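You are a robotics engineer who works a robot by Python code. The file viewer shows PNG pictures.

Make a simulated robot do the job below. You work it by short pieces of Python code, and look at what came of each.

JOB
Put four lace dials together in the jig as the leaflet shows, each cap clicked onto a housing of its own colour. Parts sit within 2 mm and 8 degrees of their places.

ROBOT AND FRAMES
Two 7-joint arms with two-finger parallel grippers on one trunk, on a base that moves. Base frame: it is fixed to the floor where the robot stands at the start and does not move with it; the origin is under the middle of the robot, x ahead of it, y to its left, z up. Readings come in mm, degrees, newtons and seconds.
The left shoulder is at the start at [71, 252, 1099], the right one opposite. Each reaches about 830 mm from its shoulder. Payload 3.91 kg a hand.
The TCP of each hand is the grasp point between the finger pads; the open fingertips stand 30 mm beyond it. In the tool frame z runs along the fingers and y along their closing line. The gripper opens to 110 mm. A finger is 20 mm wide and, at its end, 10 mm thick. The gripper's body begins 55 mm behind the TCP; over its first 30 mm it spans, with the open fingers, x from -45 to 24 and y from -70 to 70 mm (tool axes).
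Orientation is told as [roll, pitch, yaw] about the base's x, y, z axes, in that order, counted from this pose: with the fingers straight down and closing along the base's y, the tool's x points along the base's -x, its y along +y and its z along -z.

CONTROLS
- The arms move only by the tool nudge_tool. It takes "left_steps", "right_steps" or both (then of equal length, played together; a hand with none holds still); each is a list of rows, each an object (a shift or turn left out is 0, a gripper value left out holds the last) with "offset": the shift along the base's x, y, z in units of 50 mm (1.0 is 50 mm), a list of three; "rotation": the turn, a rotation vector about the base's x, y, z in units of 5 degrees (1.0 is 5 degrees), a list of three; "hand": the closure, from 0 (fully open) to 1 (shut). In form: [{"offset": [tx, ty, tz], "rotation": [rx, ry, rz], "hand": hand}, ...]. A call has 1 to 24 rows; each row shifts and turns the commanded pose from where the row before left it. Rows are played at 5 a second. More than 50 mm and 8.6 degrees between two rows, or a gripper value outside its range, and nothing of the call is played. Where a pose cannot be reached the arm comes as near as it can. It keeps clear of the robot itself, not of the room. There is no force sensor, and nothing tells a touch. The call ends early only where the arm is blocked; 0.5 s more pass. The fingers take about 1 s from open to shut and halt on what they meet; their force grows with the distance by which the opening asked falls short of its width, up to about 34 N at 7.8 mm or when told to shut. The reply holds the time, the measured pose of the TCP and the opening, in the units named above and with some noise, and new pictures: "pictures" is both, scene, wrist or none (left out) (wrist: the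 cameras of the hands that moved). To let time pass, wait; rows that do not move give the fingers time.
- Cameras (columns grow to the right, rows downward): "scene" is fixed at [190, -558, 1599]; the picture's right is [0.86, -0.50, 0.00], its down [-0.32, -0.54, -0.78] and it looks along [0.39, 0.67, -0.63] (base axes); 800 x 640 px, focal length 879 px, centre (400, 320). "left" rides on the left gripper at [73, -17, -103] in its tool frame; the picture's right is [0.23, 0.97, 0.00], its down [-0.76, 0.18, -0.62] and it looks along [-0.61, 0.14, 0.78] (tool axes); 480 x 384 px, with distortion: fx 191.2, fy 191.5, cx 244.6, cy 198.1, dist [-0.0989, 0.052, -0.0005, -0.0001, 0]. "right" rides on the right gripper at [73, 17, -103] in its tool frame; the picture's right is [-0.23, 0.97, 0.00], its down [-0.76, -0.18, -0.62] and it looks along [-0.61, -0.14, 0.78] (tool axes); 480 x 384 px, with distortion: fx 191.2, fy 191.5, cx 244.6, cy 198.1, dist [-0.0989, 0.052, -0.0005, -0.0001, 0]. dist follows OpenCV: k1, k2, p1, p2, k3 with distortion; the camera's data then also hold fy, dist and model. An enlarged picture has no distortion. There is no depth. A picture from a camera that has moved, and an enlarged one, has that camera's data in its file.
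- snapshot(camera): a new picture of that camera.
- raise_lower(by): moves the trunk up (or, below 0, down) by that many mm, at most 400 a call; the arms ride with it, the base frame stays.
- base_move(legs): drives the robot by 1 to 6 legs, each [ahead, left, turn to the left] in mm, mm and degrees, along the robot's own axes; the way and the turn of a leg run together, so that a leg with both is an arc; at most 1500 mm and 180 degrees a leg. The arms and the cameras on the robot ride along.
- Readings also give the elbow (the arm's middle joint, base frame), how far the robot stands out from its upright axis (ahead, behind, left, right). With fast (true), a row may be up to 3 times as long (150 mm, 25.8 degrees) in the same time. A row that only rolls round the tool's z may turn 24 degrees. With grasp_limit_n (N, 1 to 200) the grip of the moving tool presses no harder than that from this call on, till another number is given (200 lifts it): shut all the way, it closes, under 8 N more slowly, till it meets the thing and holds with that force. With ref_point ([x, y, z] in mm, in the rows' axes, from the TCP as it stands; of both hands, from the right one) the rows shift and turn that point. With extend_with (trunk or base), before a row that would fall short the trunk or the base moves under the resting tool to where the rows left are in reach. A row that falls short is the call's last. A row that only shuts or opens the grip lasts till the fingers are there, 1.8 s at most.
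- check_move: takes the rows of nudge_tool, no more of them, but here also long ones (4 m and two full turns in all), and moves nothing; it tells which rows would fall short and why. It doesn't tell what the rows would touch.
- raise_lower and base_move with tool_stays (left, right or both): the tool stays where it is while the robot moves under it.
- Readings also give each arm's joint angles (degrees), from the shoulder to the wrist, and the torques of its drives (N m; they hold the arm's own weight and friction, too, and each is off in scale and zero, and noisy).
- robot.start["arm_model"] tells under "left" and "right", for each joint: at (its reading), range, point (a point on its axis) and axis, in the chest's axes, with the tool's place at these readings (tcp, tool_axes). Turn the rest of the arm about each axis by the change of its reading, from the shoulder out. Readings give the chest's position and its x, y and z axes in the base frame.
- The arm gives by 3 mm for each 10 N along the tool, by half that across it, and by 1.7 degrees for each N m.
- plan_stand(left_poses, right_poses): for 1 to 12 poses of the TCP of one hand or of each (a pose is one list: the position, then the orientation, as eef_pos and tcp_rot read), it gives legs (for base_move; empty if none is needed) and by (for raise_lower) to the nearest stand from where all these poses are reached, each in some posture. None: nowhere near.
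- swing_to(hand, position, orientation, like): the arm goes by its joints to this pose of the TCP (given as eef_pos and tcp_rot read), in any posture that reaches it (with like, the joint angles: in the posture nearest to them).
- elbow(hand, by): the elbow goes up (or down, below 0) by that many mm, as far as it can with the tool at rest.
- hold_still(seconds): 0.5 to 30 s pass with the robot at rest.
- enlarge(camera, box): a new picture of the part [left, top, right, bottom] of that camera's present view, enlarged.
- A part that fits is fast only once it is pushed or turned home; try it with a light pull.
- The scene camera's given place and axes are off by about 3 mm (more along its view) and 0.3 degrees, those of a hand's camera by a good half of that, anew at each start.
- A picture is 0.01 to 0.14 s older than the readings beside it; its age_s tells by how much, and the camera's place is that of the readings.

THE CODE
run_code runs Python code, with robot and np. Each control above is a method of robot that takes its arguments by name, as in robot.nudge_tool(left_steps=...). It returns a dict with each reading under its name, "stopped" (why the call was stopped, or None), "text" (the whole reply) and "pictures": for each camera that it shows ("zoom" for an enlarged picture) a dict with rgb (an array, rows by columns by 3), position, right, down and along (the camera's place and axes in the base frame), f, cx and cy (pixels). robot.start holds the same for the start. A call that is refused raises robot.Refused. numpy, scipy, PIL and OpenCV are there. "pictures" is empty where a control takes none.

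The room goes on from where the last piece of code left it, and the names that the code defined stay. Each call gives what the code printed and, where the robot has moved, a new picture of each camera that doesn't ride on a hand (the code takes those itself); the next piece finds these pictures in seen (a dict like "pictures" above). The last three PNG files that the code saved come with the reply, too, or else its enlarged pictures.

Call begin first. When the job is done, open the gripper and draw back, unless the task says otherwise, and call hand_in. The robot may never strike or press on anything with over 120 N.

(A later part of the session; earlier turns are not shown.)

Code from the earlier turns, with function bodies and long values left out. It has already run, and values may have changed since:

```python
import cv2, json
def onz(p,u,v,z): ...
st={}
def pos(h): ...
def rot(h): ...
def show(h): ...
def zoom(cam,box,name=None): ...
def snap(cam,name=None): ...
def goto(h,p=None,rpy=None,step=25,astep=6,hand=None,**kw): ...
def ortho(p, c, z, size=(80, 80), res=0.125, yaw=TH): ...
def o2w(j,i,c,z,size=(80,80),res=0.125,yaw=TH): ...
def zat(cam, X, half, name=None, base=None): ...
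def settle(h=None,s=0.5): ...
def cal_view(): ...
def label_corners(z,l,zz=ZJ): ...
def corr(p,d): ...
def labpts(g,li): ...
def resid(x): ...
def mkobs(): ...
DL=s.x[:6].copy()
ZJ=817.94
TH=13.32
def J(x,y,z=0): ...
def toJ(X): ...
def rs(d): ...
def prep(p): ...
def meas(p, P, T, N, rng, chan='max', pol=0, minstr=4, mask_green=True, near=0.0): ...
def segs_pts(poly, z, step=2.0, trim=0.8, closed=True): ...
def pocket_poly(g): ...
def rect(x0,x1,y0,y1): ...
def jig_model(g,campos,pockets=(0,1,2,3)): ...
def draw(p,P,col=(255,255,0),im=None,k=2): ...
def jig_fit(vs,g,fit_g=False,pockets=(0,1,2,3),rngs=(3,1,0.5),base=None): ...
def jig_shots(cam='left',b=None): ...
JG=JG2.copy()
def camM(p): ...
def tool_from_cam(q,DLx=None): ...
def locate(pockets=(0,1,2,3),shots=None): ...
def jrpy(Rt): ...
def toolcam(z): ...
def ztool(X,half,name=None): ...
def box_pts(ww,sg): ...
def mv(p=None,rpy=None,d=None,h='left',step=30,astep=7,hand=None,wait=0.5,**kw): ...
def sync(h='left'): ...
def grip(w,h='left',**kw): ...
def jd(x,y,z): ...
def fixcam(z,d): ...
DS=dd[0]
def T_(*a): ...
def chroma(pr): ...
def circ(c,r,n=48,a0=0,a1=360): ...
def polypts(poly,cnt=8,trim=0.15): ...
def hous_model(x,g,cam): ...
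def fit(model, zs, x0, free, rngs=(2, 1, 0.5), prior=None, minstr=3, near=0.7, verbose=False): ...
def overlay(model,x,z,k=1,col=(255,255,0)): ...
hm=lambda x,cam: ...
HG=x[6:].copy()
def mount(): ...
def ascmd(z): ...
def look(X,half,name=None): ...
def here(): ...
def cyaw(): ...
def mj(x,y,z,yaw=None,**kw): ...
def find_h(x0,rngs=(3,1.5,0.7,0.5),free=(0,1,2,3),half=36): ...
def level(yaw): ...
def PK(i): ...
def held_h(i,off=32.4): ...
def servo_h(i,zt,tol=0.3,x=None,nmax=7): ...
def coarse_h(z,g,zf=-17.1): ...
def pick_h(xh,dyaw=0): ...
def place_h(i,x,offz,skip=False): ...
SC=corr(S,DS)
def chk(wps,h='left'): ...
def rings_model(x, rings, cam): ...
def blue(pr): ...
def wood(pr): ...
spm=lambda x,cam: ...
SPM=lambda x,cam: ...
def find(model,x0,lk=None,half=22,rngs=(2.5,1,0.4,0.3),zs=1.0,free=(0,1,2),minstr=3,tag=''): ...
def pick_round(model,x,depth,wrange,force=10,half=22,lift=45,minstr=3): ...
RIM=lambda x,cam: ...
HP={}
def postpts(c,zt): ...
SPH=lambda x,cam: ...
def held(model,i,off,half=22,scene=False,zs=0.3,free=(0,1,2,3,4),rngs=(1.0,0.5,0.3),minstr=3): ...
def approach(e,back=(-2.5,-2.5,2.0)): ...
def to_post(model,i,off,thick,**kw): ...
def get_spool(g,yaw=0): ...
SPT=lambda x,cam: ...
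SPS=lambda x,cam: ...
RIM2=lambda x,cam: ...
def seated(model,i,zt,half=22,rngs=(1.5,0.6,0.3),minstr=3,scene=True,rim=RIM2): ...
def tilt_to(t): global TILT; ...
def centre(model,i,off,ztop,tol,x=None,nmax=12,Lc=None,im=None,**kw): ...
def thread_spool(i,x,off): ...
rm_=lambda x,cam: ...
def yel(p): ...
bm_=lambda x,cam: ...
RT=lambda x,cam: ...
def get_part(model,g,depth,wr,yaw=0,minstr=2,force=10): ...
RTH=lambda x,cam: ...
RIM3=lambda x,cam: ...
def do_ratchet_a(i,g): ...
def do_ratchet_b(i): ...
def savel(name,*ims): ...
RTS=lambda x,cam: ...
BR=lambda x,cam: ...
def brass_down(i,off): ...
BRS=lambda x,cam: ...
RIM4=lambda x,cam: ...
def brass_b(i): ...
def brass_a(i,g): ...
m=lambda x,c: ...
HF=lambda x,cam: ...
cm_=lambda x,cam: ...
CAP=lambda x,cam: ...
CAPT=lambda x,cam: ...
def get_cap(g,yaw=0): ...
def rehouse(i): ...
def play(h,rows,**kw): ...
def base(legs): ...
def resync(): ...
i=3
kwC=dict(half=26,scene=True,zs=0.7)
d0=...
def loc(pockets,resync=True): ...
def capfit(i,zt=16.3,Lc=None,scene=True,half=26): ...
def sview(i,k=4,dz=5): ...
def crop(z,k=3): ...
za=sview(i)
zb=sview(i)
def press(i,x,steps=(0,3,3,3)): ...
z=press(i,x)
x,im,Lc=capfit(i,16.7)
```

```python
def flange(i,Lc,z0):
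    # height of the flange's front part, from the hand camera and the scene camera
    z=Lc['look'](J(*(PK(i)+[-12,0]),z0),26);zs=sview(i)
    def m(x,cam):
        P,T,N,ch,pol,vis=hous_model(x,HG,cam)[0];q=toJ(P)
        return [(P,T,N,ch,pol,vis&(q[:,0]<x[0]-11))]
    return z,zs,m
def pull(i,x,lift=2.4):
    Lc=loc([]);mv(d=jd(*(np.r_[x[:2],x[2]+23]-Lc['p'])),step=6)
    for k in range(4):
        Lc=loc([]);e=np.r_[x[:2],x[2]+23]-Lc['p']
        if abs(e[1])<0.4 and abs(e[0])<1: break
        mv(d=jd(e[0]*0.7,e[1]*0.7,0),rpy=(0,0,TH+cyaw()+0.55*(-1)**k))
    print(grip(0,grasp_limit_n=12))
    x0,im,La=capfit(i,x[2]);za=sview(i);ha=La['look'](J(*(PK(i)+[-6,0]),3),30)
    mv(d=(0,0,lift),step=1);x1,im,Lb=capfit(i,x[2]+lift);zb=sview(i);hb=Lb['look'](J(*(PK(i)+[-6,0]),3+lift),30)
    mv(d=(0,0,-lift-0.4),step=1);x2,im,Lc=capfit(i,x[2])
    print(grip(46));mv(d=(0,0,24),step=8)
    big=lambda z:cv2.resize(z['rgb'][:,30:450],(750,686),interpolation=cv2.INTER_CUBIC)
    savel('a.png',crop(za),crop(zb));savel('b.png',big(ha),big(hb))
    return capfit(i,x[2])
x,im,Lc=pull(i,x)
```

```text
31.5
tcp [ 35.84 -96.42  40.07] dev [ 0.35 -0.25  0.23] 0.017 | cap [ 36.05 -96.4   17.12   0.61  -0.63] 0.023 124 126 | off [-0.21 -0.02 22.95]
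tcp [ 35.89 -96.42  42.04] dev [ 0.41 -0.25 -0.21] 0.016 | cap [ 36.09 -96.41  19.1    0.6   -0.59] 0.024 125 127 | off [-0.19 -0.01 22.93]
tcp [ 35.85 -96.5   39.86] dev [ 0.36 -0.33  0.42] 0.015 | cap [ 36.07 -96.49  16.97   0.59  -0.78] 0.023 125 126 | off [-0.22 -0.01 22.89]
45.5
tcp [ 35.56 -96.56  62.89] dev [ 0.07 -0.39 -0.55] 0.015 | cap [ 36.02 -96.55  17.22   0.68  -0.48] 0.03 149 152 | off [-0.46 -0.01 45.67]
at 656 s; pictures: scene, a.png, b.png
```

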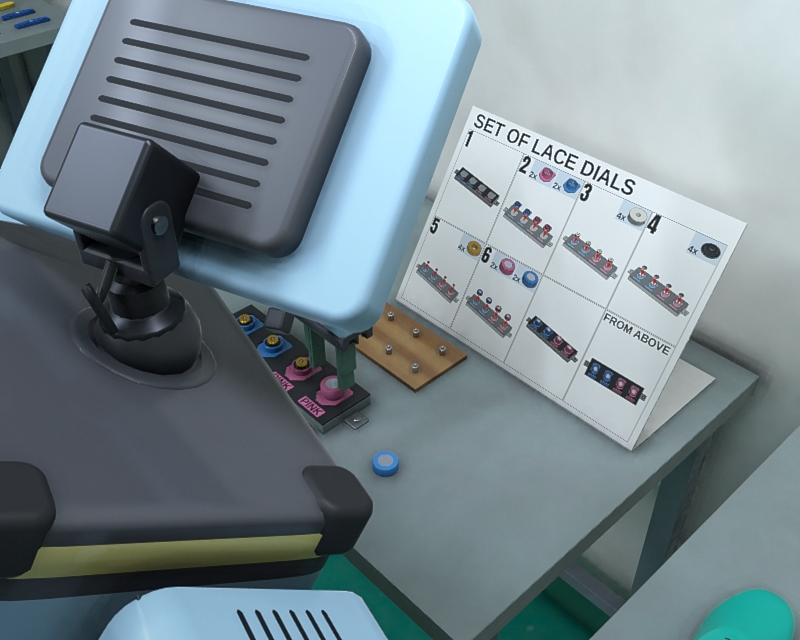

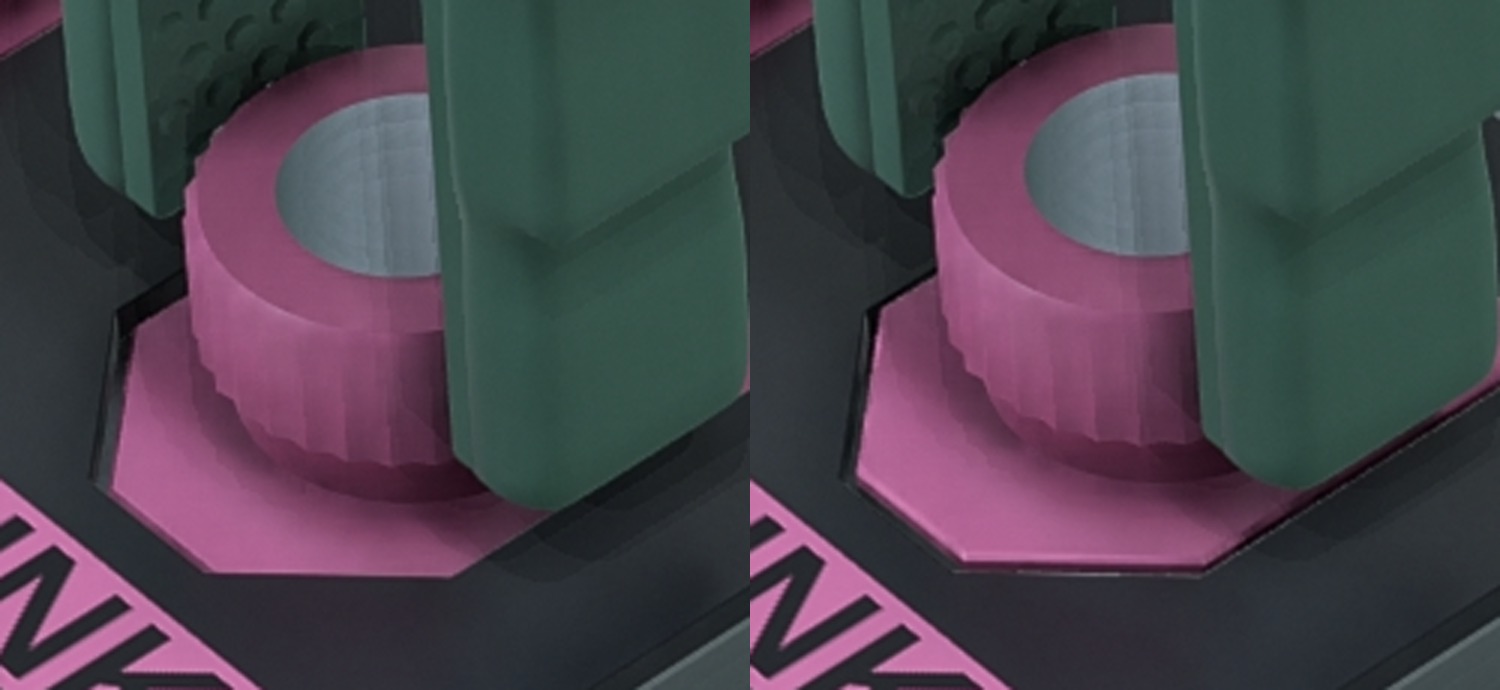

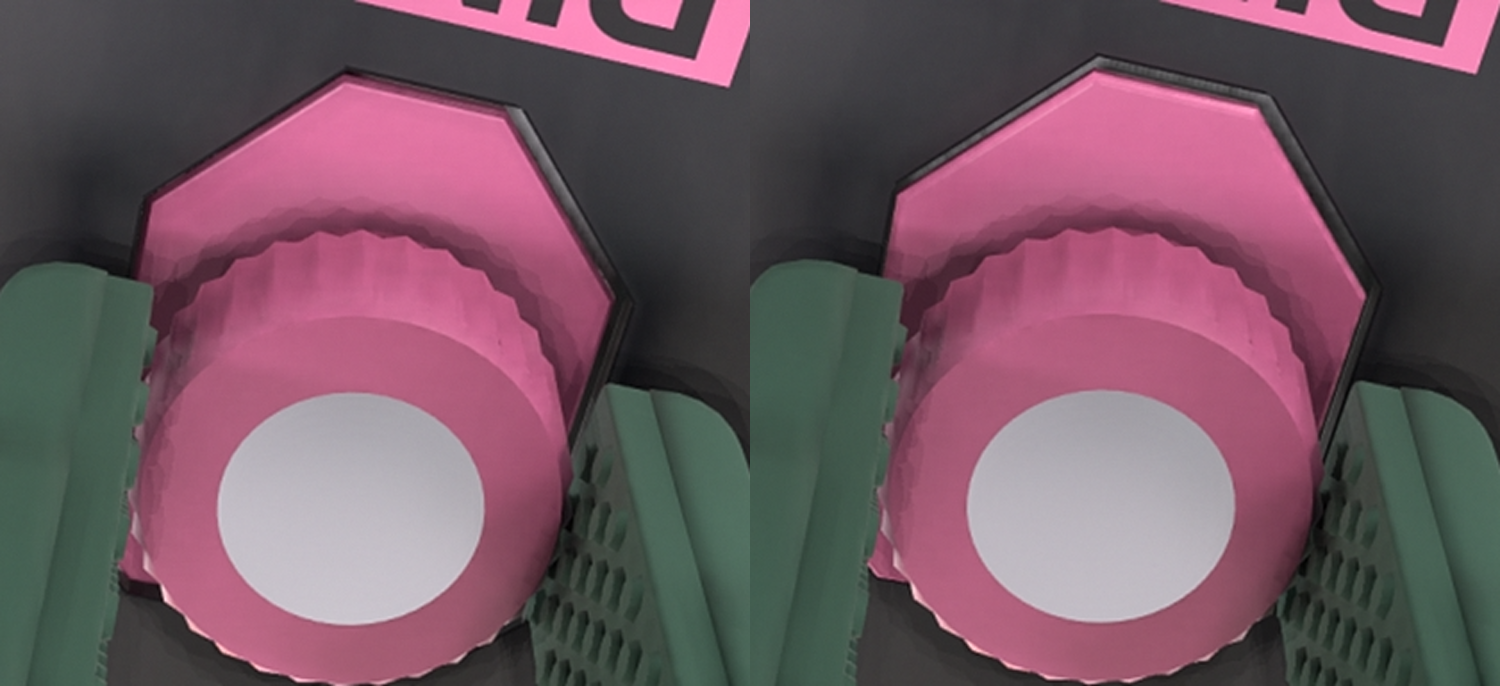

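```python
mj(30,-150,85,0)
base([[0,-50,0]])
off,im2=get_cap((10.8,-222.7,-7.0));print(st['left_joint angles'])
mj(20,-150,85)
base([[0,60,0]])
def cap_hover(i,off,scene=True):
    mj(62,PK(i)[1],80,0);resync()
    im0=rehouse(i)
    mj(*(np.r_[HP[i][:2],42]+off));level(0);mj(*(np.r_[HP[i][:2],29.5]+off),step=8)
    x,im3,Lc=held(CAPT,i,off,half=26,scene=scene,zs=0.7);savel('a.png',im0);savel('b.png',im3)
    assert np.abs(Lc['p']-x[:3]-off).max()<1.2
    return x,Lc['p']-x[:3]
i=1
x,off=cap_hover(i,off)
```

```text
base [141.6, -124.6, 0.1] None
[  18.78 -198.83   84.86] 0.07999999999999652
 part [  11.02 -221.94   -6.81    0.      0.  ] 0.027 135 146 tcp-part [-0.22 -0.76 49.81]
 part [  10.72 -221.75   -6.26    0.      0.  ] 0.03 130 144 tcp-part [ 0.3  -0.19 34.45]
 part [  10.81 -222.27   -6.54    0.      0.  ] 0.022 127 144 tcp-part [-0.09  0.52 23.28]
w 30.8
 part [  10.78 -221.77   53.61   -0.19    0.22] 0.03 126 140 tcp-part [-0.06  0.02 23.13]
[-44.3, 132.3, 68.1, 130.6, 91.7, -75.5, 94.0]
base [137.9, -65.9, 0.0] None
[ 32.93 -91.3   85.76] -0.019999999999999574
resync [ 0.29 -1.19 -0.68] 0.01154340654173365 221
rim [36.27 31.4   8.02  0.    0.  ] 0.03 113 115 was [36.26 31.42  8.02]
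seated 1 [36.08 31.48 13.98  0.    0.  ] 0.047 157 157 err [-0.19  0.08]
tcp [36.67 31.7  53.54] dev [0.46 0.28 0.91] 0.009 246 | held [36.92 31.72 30.18  0.24 -0.24] 0.013 118 122 | off [-0.26 -0.02 23.36] | err [0.66 0.33]
at 682 s; pictures: scene, a.png, b.png
```

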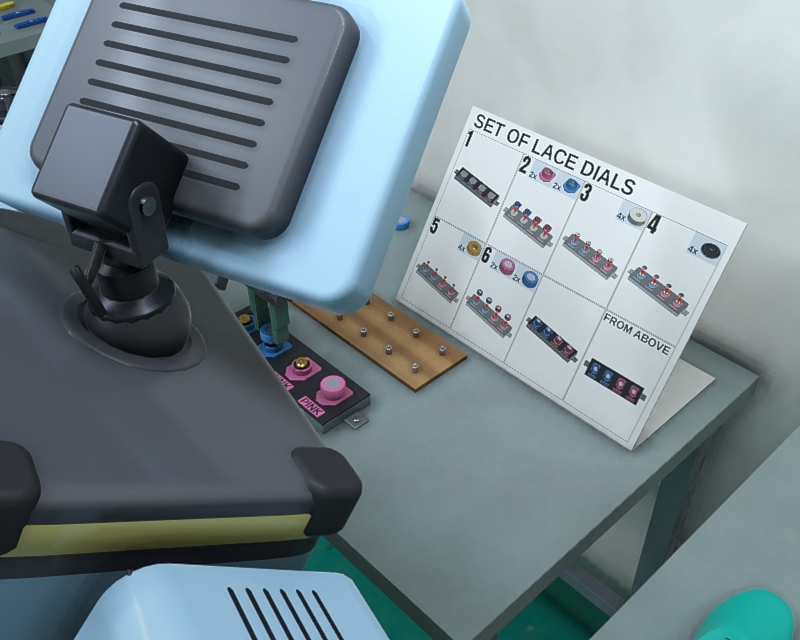

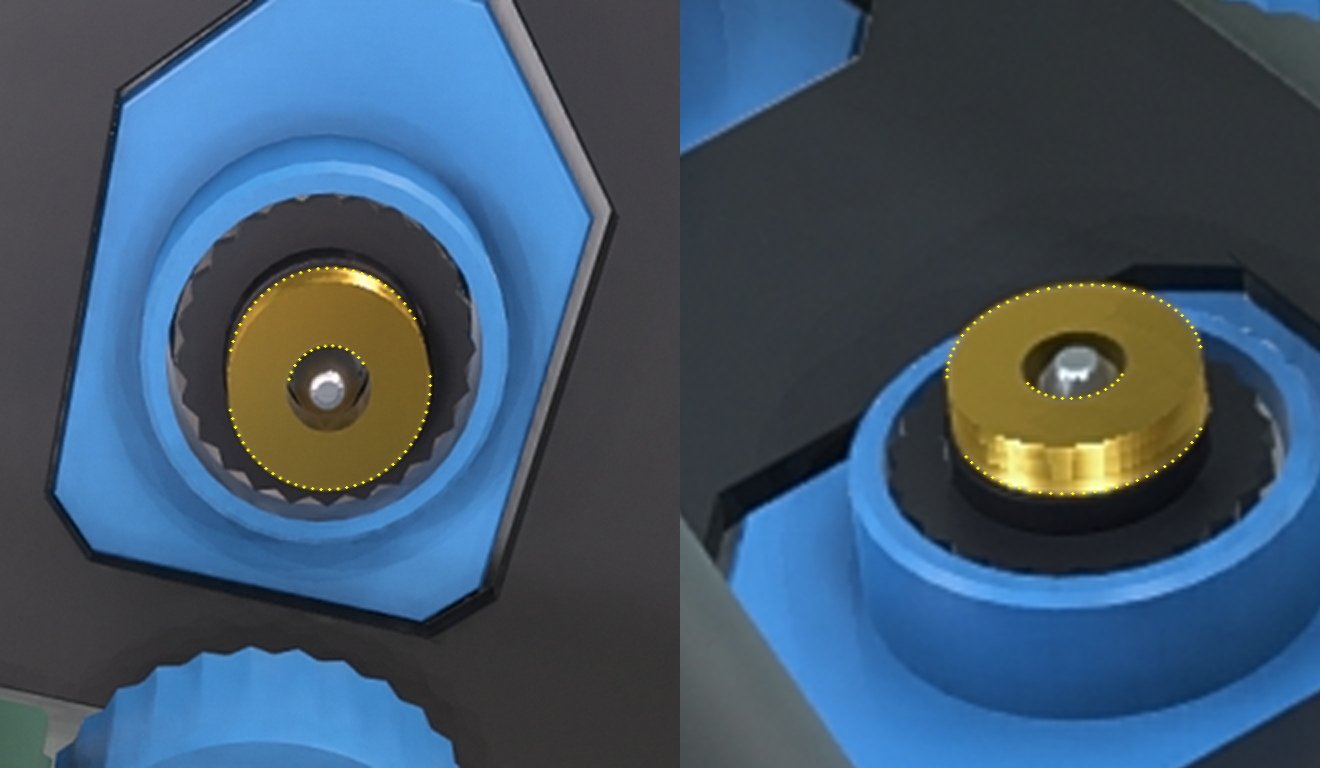

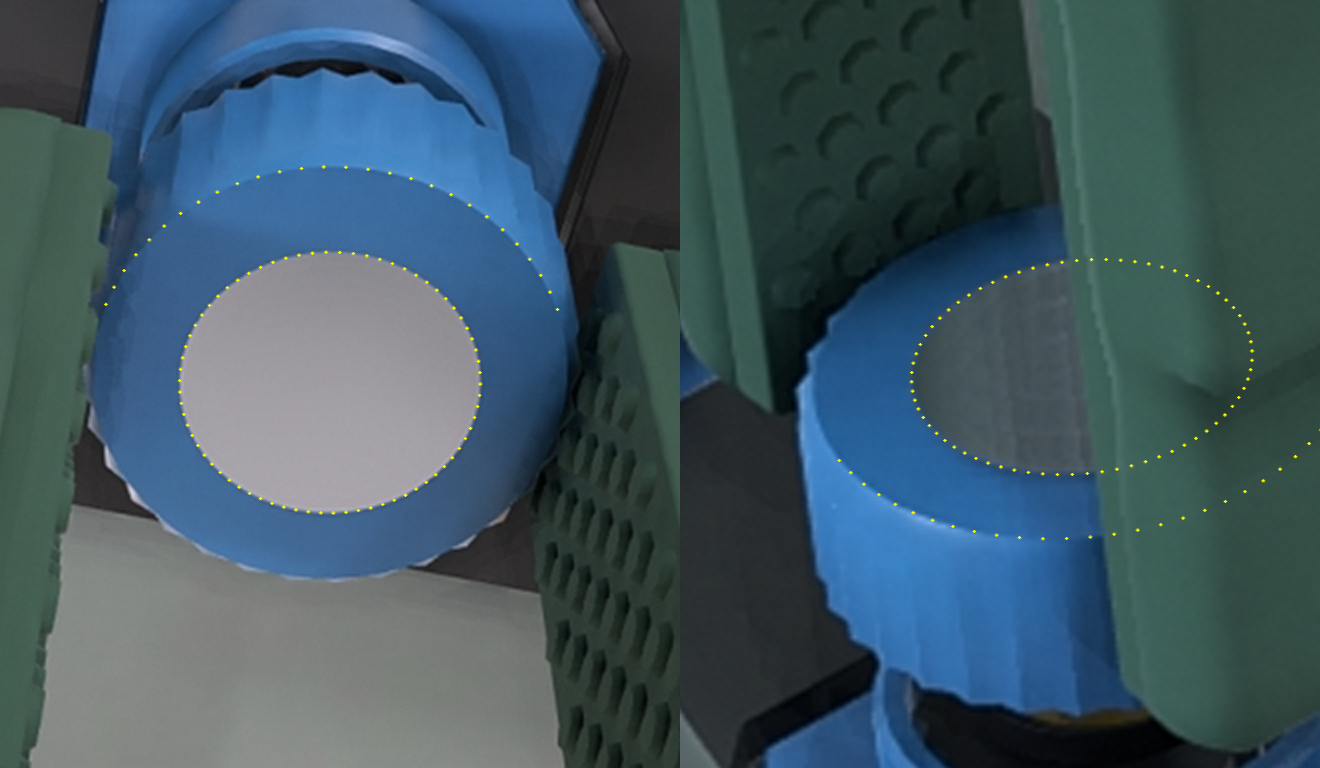

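```python
def cap_on(i,off):
    x,im,Lc,ok=centre(CAPT,i,off,21.6,0.33,**kwC)
    if not ok: return False,x,im
    d0=Lc['dev'][2]
    for k in range(7):
        mv(d=(0,0,-1.5),step=1.5);x,im,Lc=held(CAPT,i,off,**kwC)
        if Lc['dev'][2]-d0>2.6 or abs(Lc['p'][2]-x[2]-off[2])>0.8: break
    if x[2]>17.4 or np.abs(x[3:]).max()>2.5: return False,x,im
    mv(d=(0,0,Lc['dev'][2]-d0-0.3),step=2)
    print(grip(44));mv(d=(0,0,22),step=8)
    x,im,Lc=capfit(i,17.2);return True,x,im
ok,x,im=cap_on(i,off);print(ok)
if ok:
    z=press(i,x);x,im,Lc=capfit(i,17.2)
savel('c.png',im)
```

```text
tcp [36.67 31.7  53.53] dev [0.46 0.28 0.91] 0.01 246 | held [36.93 31.72 30.18  0.    0.  ] 0.018 118 122 | off [-0.26 -0.02 23.36] | err [0.66 0.33]
tcp [36.13 31.43 44.11] dev [0.58 0.33 0.06] 0.011 251 | held [36.37 31.46 20.75  0.    0.  ] 0.016 118 122 | off [-0.24 -0.03 23.35] | err [0.1  0.06]
tcp [36.15 31.45 43.09] dev [0.6  0.36 0.54] 0.008 253 | held [36.4  31.49 19.72  0.27 -0.2 ] 0.012 119 124 | off [-0.25 -0.03 23.37] | err [0.13 0.09]
tcp [36.15 31.44 41.06] dev [0.6  0.34 0.01] 0.011 255 | held [36.4  31.48 17.69  0.31 -0.21] 0.012 119 123 | off [-0.25 -0.04 23.37] | err [0.14 0.08]
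tcp [36.13 31.45 40.16] dev [0.58 0.36 0.61] 0.01 254 | held [36.38 31.49 16.81  0.3  -0.1 ] 0.014 119 123 | off [-0.25 -0.03 23.35] | err [0.11 0.09]
tcp [36.12 31.3  39.92] dev [0.57 0.2  1.87] 0.01 254 | held [36.4  31.34 16.56  0.33 -0.15] 0.016 120 124 | off [-0.28 -0.04 23.36] | err [ 0.13 -0.06]
tcp [36.13 31.24 39.82] dev [0.57 0.14 3.27] 0.01 253 | held [36.42 31.3  16.44  0.31 -0.3 ] 0.011 120 125 | off [-0.29 -0.06 23.37] | err [ 0.15 -0.1 ]
44.2
tcp [35.48 31.47 61.71] dev [-0.07  0.37  0.25] 0.01 | cap [36.26 31.43 17.1   0.36 -0.15] 0.019 131 137 | off [-0.78  0.04 44.62]
True
0.0
above [36.24 30.96 50.64] [-0.11 -0.15  0.39]
  tcp [36.89 31.65 48.64] force~ 0.1 0.012
  tcp [36.93 31.49 48.08] force~ 8.3 0.01
NOTE reading off command by [0.47 0.1  5.55]
  tcp [36.76 31.48 47.76] force~ 17.2 0.011
NOTE reading off command by [ 0.67 -0.2   8.35]
  tcp [36.92 31.22 47.59] force~ 26.7 0.013
tcp [35.97 31.24 60.62] dev [-0.38  0.13  0.41] 0.011 | cap [36.23 31.4  17.11  0.38 -0.11] 0.02 136 140 | off [-0.26 -0.16 43.51]
at 703 s; pictures: scene, c.png
```

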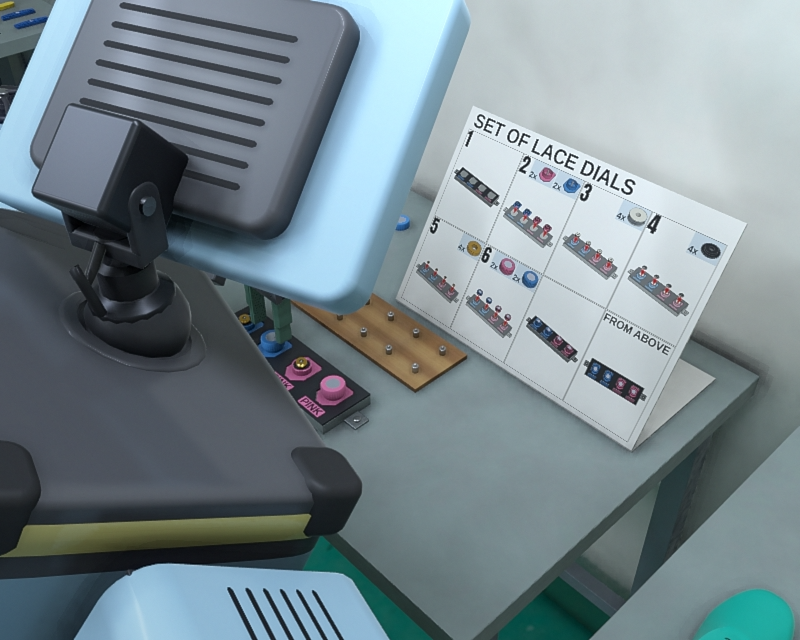

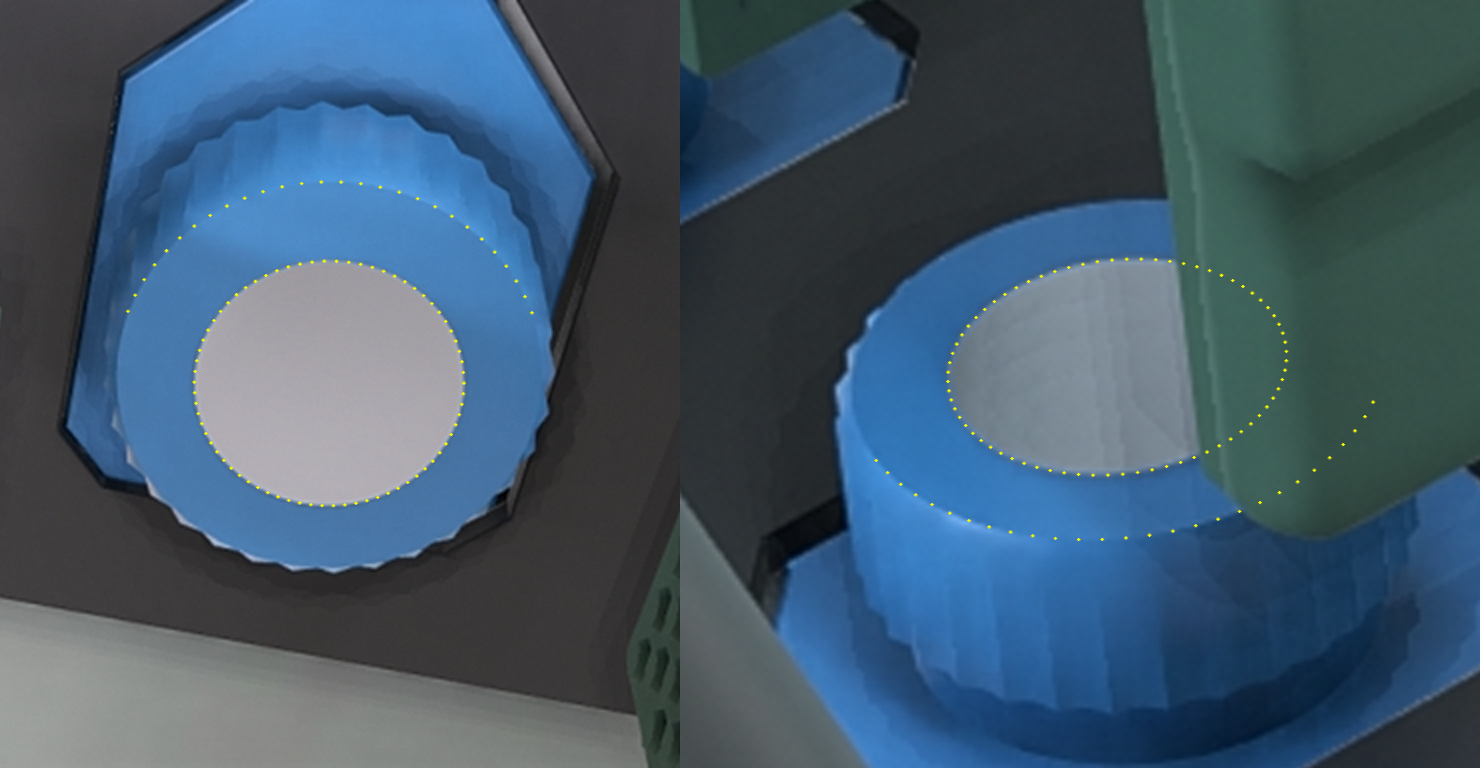

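```python
x,im,Lc=pull(i,x)
mj(60,32,90,0)
FP=toJ(onz(SC,316,213,ZJ-6.8));FB=toJ(onz(SC,400.5,219.5,ZJ-6.8));print(FP,FB,J(*FP),J(*FB))
for g in (FP,FB):
    print(robot.plan_stand(left_poses=[list(J(g[0],g[1],zz))+[0,0,TH] for zz in (15,80)])['text'])
```

```text
31.0
tcp [36.29 31.3  40.35] dev [0.15 0.41 0.66] 0.011 | cap [36.17 31.36 17.09  0.24 -0.29] 0.015 120 124 | off [ 0.12 -0.06 23.27]
tcp [36.36 31.32 42.32] dev [0.22 0.43 0.22] 0.011 | cap [36.24 31.38 19.05  0.17 -0.32] 0.017 120 124 | off [ 0.13 -0.06 23.27]
tcp [36.33 31.35 40.23] dev [0.19 0.46 0.93] 0.012 | cap [36.2  31.42 16.99  0.25 -0.26] 0.016 120 124 | off [ 0.13 -0.06 23.24]
46.3
tcp [36.03 31.27 63.93] dev [-0.11  0.38  0.64] 0.01 | cap [36.16 31.33 17.19  0.39 -0.11] 0.017 143 147 | off [-0.13 -0.06 46.74]
[303.26 270.05  -6.8 ] [393.23 157.19  -6.8 ] [698.51 611.2  811.14] [812.06 522.11 811.14]
legs: [[75.0, 150.0, 0.0]]
by: 0.0
legs: [[150.0, 225.0, 0.0]]
by: 0.0
at 714 s; pictures: scene, a.png, b.png
```

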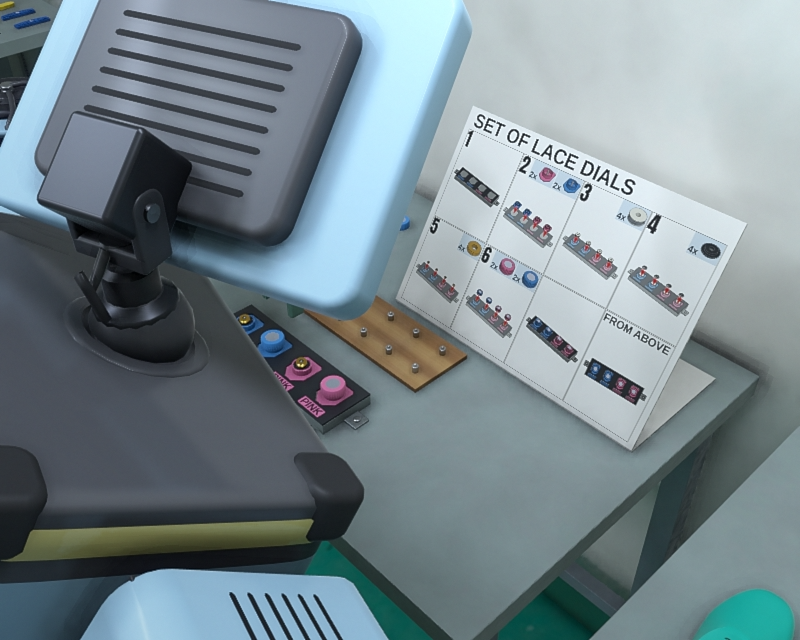

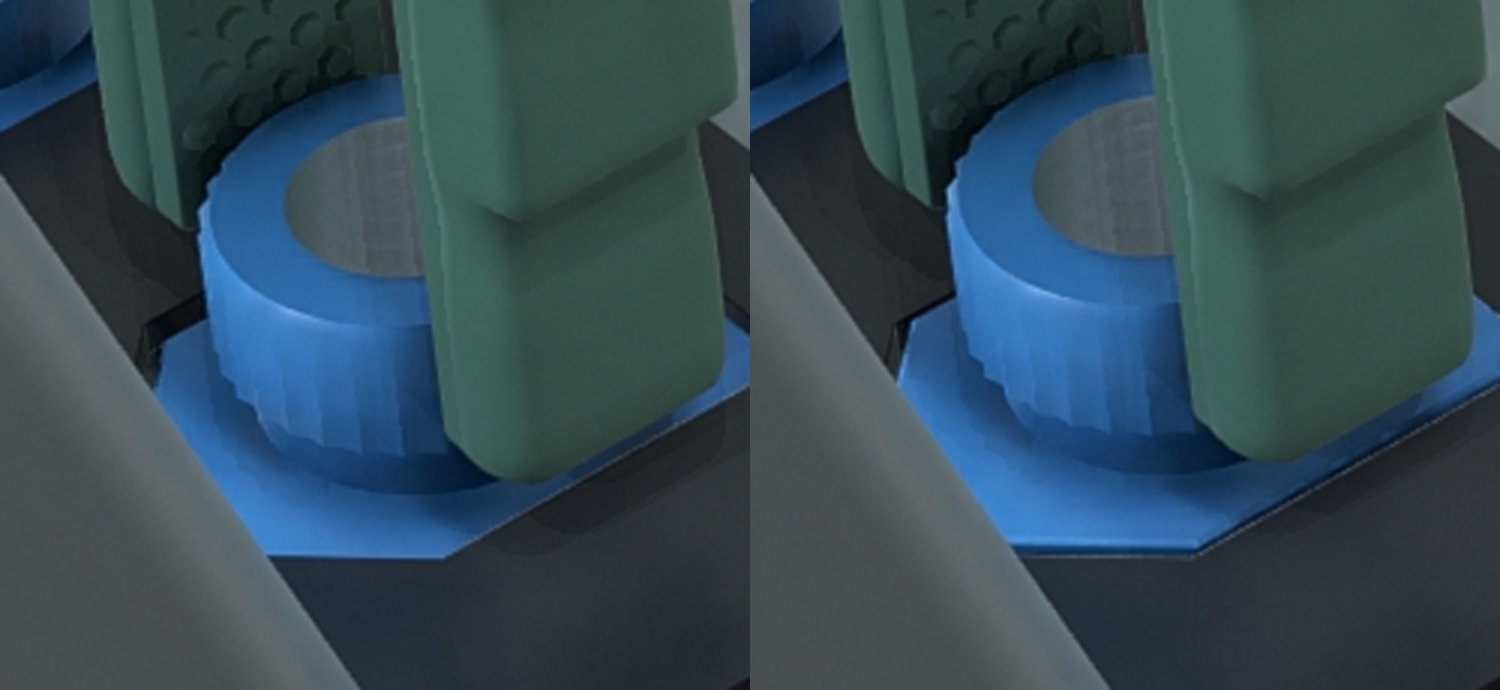

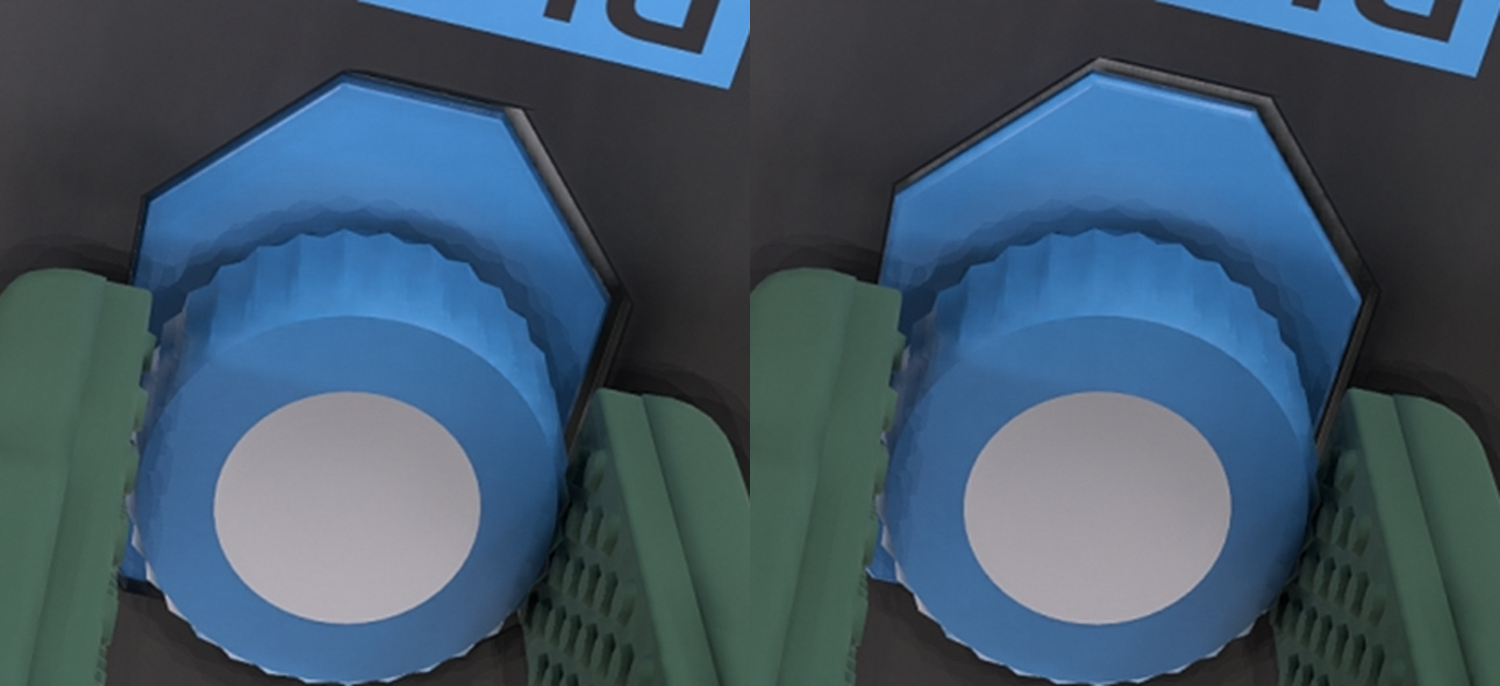

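```python
mj(60,60,100,0)
base([[0,150,0],[70,0,0]])
print(st['chest position'],st['stands out'])
chk([(J(FP[0],FP[1],80),(0,0,TH)),(J(FP[0],FP[1],14),(0,0,TH)),(J(FP[0],FP[1],80),(0,0,TH)),(J(FB[0],FB[1],80),(0,0,TH)),(J(FB[0],FB[1],14),(0,0,TH))])
chk([(J(62,96,80),(0,0,TH)),(J(36,96,35),(0,0,TH)),(J(62,-32,80),(0,0,TH)),(J(36,-32,35),(0,0,TH))])
```

```text
base [210.3, 87.1, 0.1] None
[161.71 191.34 100.16] -0.019999999999997797
[263.0, 84.0, 1107.7] [422.0, 303.0, 652.0, 651.0]
every row is in reach
left hand would fall short: row 1, 2, 3, 4 (row 1: joint 4 at its end (1 is at the shoulder); short by 37.0 mm and 0.0 degrees; the last pose is in reach with the trunk moved by 50.0 mm; with extend_with the robot looks for a place from which the rows are in reach)
at 719 s; pictures: scene
```

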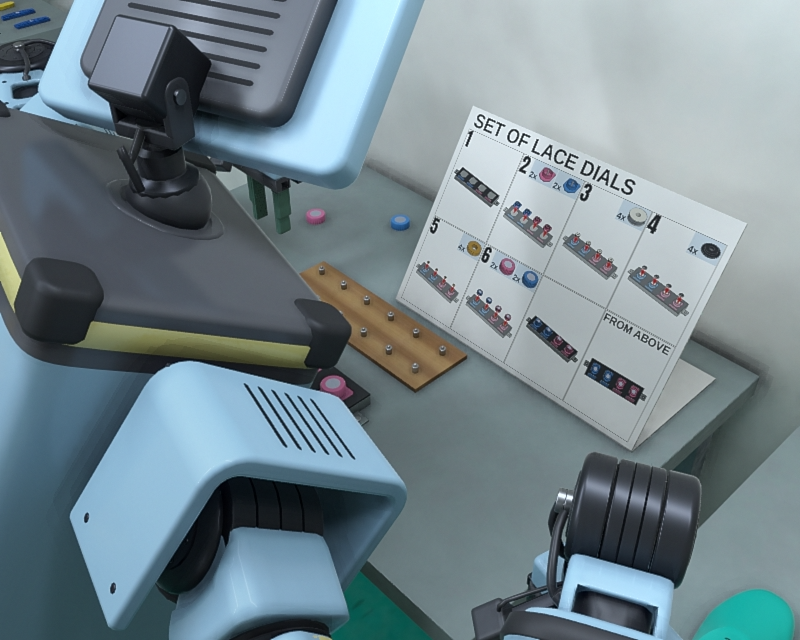

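```python
off,im2=get_cap(FP);print(st['left_joint angles']);savel('c.png',im2)
mj(170,170,100)
base([[-70,0,0],[0,-150,0]])
i=2
x,off=cap_hover(i,off)
```

```text
part [301.37 268.15  -7.2    0.     0.  ] 0.024 131 142 tcp-part [ 1.89  1.9  50.4 ]
 part [301.05 267.82  -6.91   0.     0.  ] 0.034 128 145 tcp-part [ 0.32  0.32 34.71]
 part [300.41 267.82  -7.36   0.     0.  ] 0.025 128 144 tcp-part [ 0.65 -0.   23.45]
w 31.5
 part [300.78 267.92  53.7   -0.25   0.16] 0.029 122 138 tcp-part [ 0.28 -0.1  22.39]
[-33.4, 107.0, 53.3, 89.4, 97.7, -79.4, 26.5]
base [141.2, -65.6, 0.2] None
[ 68.09  41.17 100.86] 0.08000000000000007
resync [-0.57 -0.73 -0.07] 0.0106659940250676 227
rim [ 36.09 -31.8    8.02   0.     0.  ] 0.031 113 116 was [ 36.07 -31.8    8.02]
seated 2 [ 35.97 -31.8   13.98   0.     0.  ] 0.038 153 155 err [-0.13 -0.  ]
tcp [ 36.53 -31.36  51.59] dev [ 0.16  0.54 -0.3 ] 0.015 247 | held [ 36.6  -31.37  29.03   0.38  -0.68] 0.026 122 129 | off [-0.07  0.01 22.56] | err [0.5  0.43]
at 743 s; pictures: scene, c.png, a.png, b.png
```

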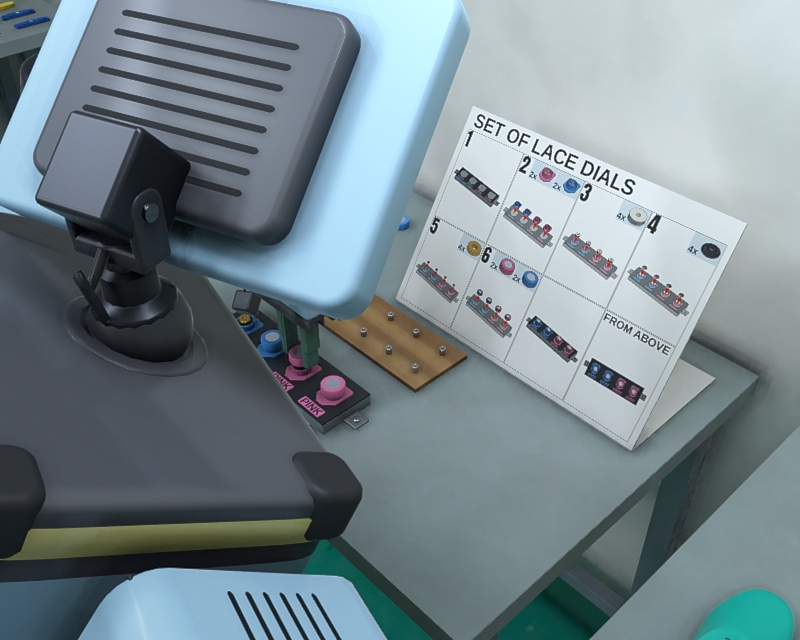

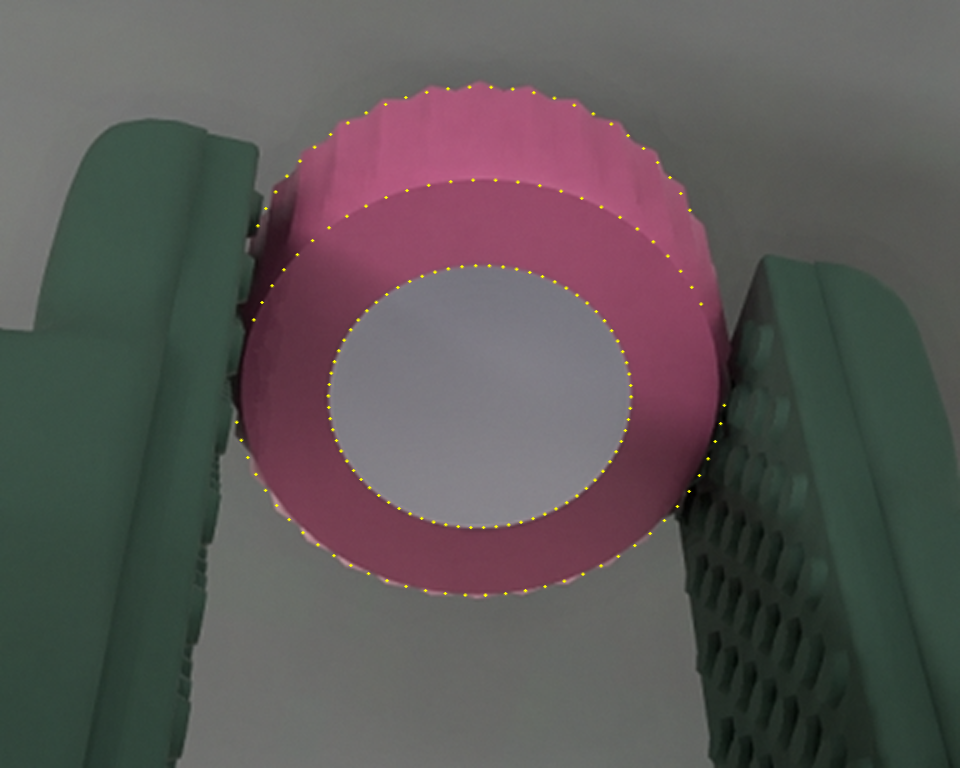

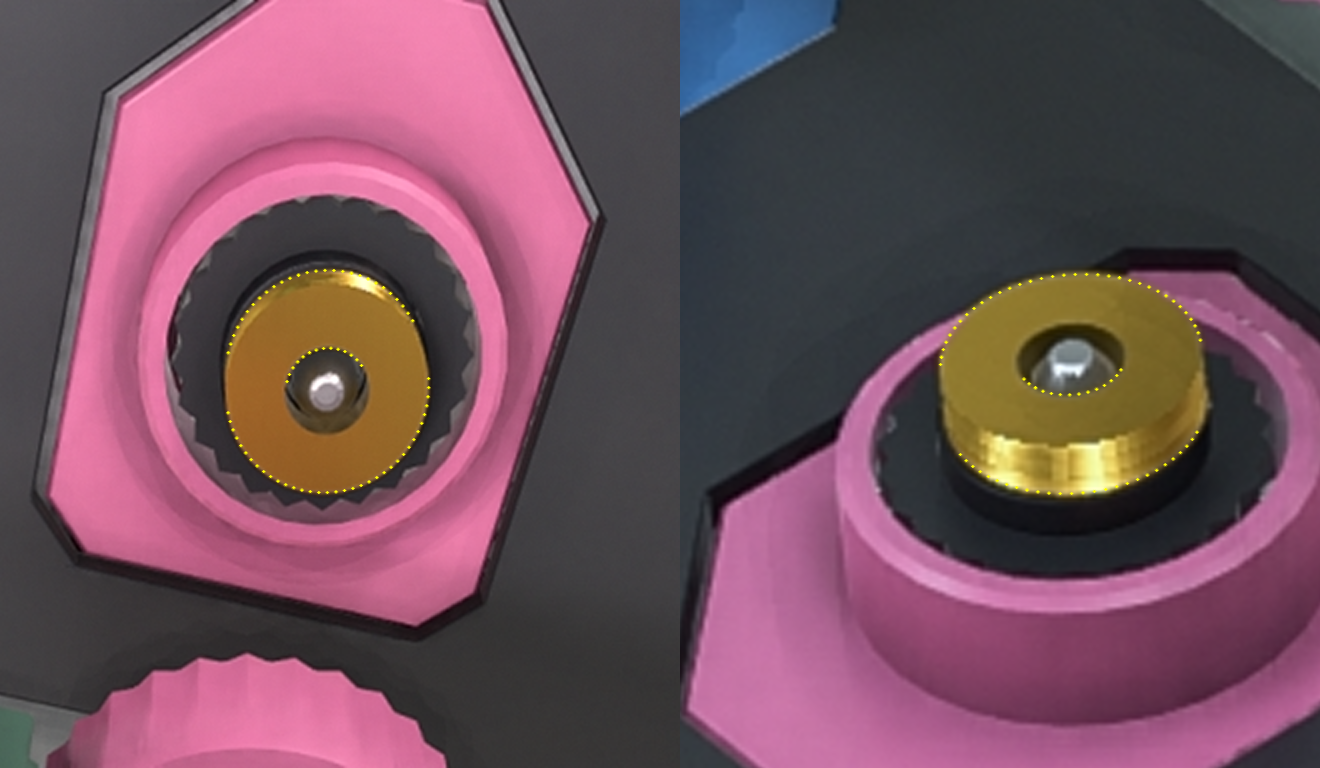

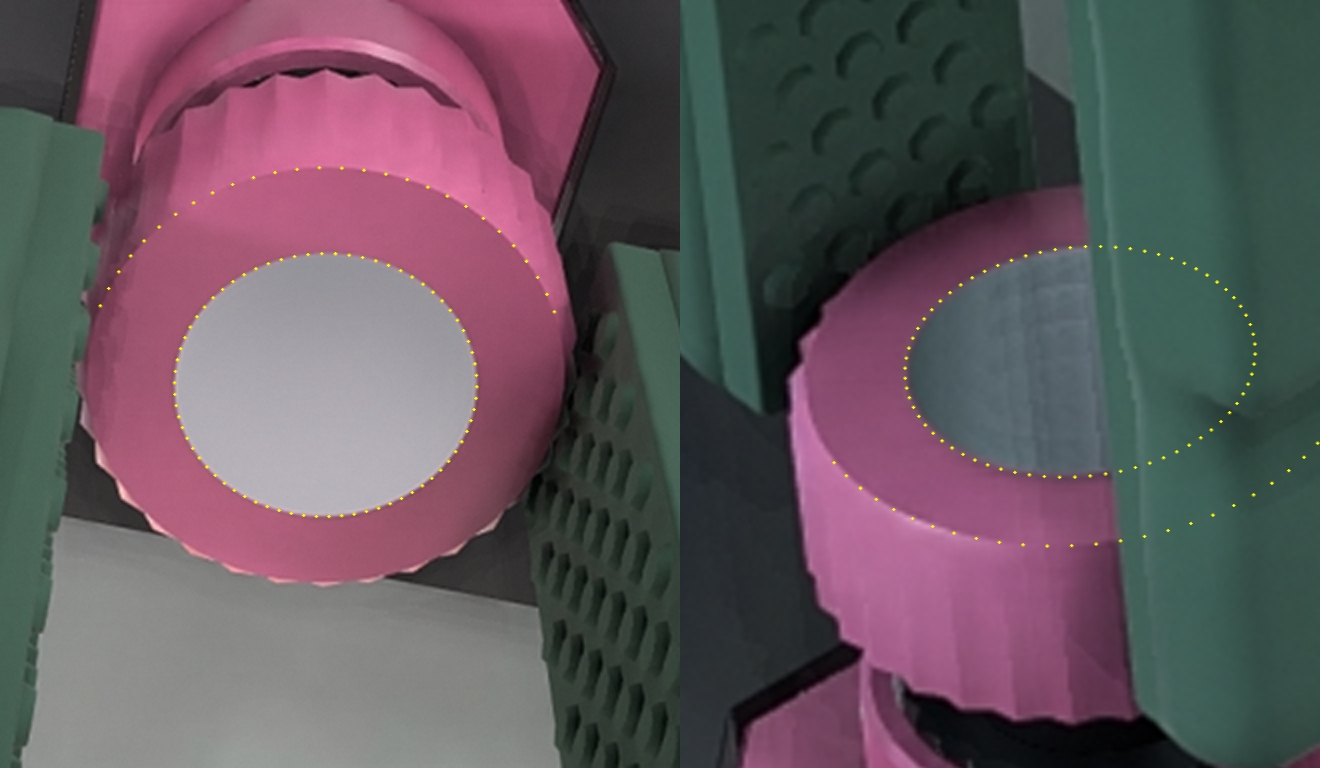

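```python
ok,x,im=cap_on(i,off);print(ok)
if ok:
    z=press(i,x);x,im,Lc=capfit(i,17.2)
    if abs(x[2]-17.2)<0.4: x,im,Lc=pull(i,x)
savel('c.png',im)
```

```text
tcp [ 36.53 -31.36  51.6 ] dev [ 0.16  0.54 -0.29] 0.015 247 | held [ 36.59 -31.38  29.02   0.     0.  ] 0.038 118 125 | off [-0.07  0.02 22.58] | err [0.5  0.42]
tcp [ 36.1  -32.01  44.29] dev [ 0.23  0.31 -0.19] 0.019 254 | held [ 36.12 -32.04  21.74   0.     0.  ] 0.033 121 124 | off [-0.03  0.03 22.55] | err [ 0.03 -0.23]
tcp [ 36.1  -32.06  42.83] dev [ 0.23  0.26 -0.15] 0.016 254 | held [ 36.14 -32.08  20.28   0.31  -0.76] 0.018 121 126 | off [-0.04  0.02 22.55] | err [ 0.05 -0.28]
tcp [ 35.35 -31.36  40.8 ] dev [-0.52  0.96 -0.68] 0.016 258 | held [ 35.4  -31.37  18.23   0.24  -0.81] 0.018 120 128 | off [-0.05  0.02 22.56] | err [-0.69  0.43]
tcp [ 35.78 -31.82  39.44] dev [-0.09  0.5  -0.54] 0.015 252 | held [ 35.83 -31.83  16.87   0.23  -0.86] 0.022 121 129 | off [-0.05  0.01 22.57] | err [-0.27 -0.03]
tcp [ 35.73 -31.82  39.41] dev [-0.14  0.5   0.93] 0.015 252 | held [ 35.79 -31.82  16.84   0.34  -0.84] 0.019 122 128 | off [-0.05 -0.01 22.56] | err [-0.31 -0.02]
tcp [ 35.8  -32.12  39.27] dev [-0.07  0.2   2.29] 0.014 252 | held [ 35.89 -32.11  16.69   0.34  -0.89] 0.021 121 128 | off [-0.09 -0.01 22.58] | err [-0.2  -0.31]
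tcp [ 35.95 -32.5   39.16] dev [ 0.08 -0.18  3.69] 0.015 258 | held [ 36.06 -32.49  16.62   0.4   -0.73] 0.02 122 130 | off [-0.11 -0.01 22.54] | err [-0.03 -0.69]
44.2
tcp [ 35.6  -32.12  60.77] dev [-0.27  0.2  -0.28] 0.013 | cap [ 35.54 -32.09  17.17   0.69  -0.47] 0.027 141 152 | off [ 0.06 -0.03 43.6 ]
True
1.0
above [ 35.83 -32.26  50.43] [-0.01  0.01 -0.57]
  tcp [ 35.61 -31.89  48.99] force~ 1.1 0.014
  tcp [ 35.7  -32.23  48.03] force~ 7.9 0.015
  tcp [ 35.84 -32.67  47.76] force~ 17.0 0.015
NOTE reading off command by [2.06 0.1  5.62]
  tcp [ 35.8  -32.77  47.56] force~ 26.3 0.017
tcp [ 35.26 -32.15  60.98] dev [-0.59  0.13 -0.26] 0.013 | cap [ 35.45 -32.22  17.18   0.7   -0.65] 0.028 142 148 | off [-0.19  0.06 43.8 ]
31.5
tcp [ 35.2  -32.37  40.05] dev [-0.51  0.4  -0.39] 0.016 | cap [ 35.52 -32.42  17.16   0.6   -0.66] 0.023 121 129 | off [-0.31  0.05 22.89]
tcp [ 35.23 -32.33  42.24] dev [-0.48  0.45 -0.6 ] 0.016 | cap [ 35.53 -32.35  19.32   0.69  -0.47] 0.023 120 128 | off [-0.29  0.03 22.92]
tcp [ 35.28 -32.42  39.91] dev [-0.43  0.35 -0.13] 0.017 | cap [ 35.58 -32.44  16.97   0.63  -0.51] 0.02 119 127 | off [-0.3   0.02 22.94]
45.6
tcp [ 35.42 -32.49  63.84] dev [-0.29  0.28 -0.2 ] 0.012 | cap [ 35.51 -32.54  17.24   0.8   -0.42] 0.032 146 155 | off [-0.09  0.05 46.6 ]
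at 775 s; pictures: scene, a.png, b.png, c.png
```

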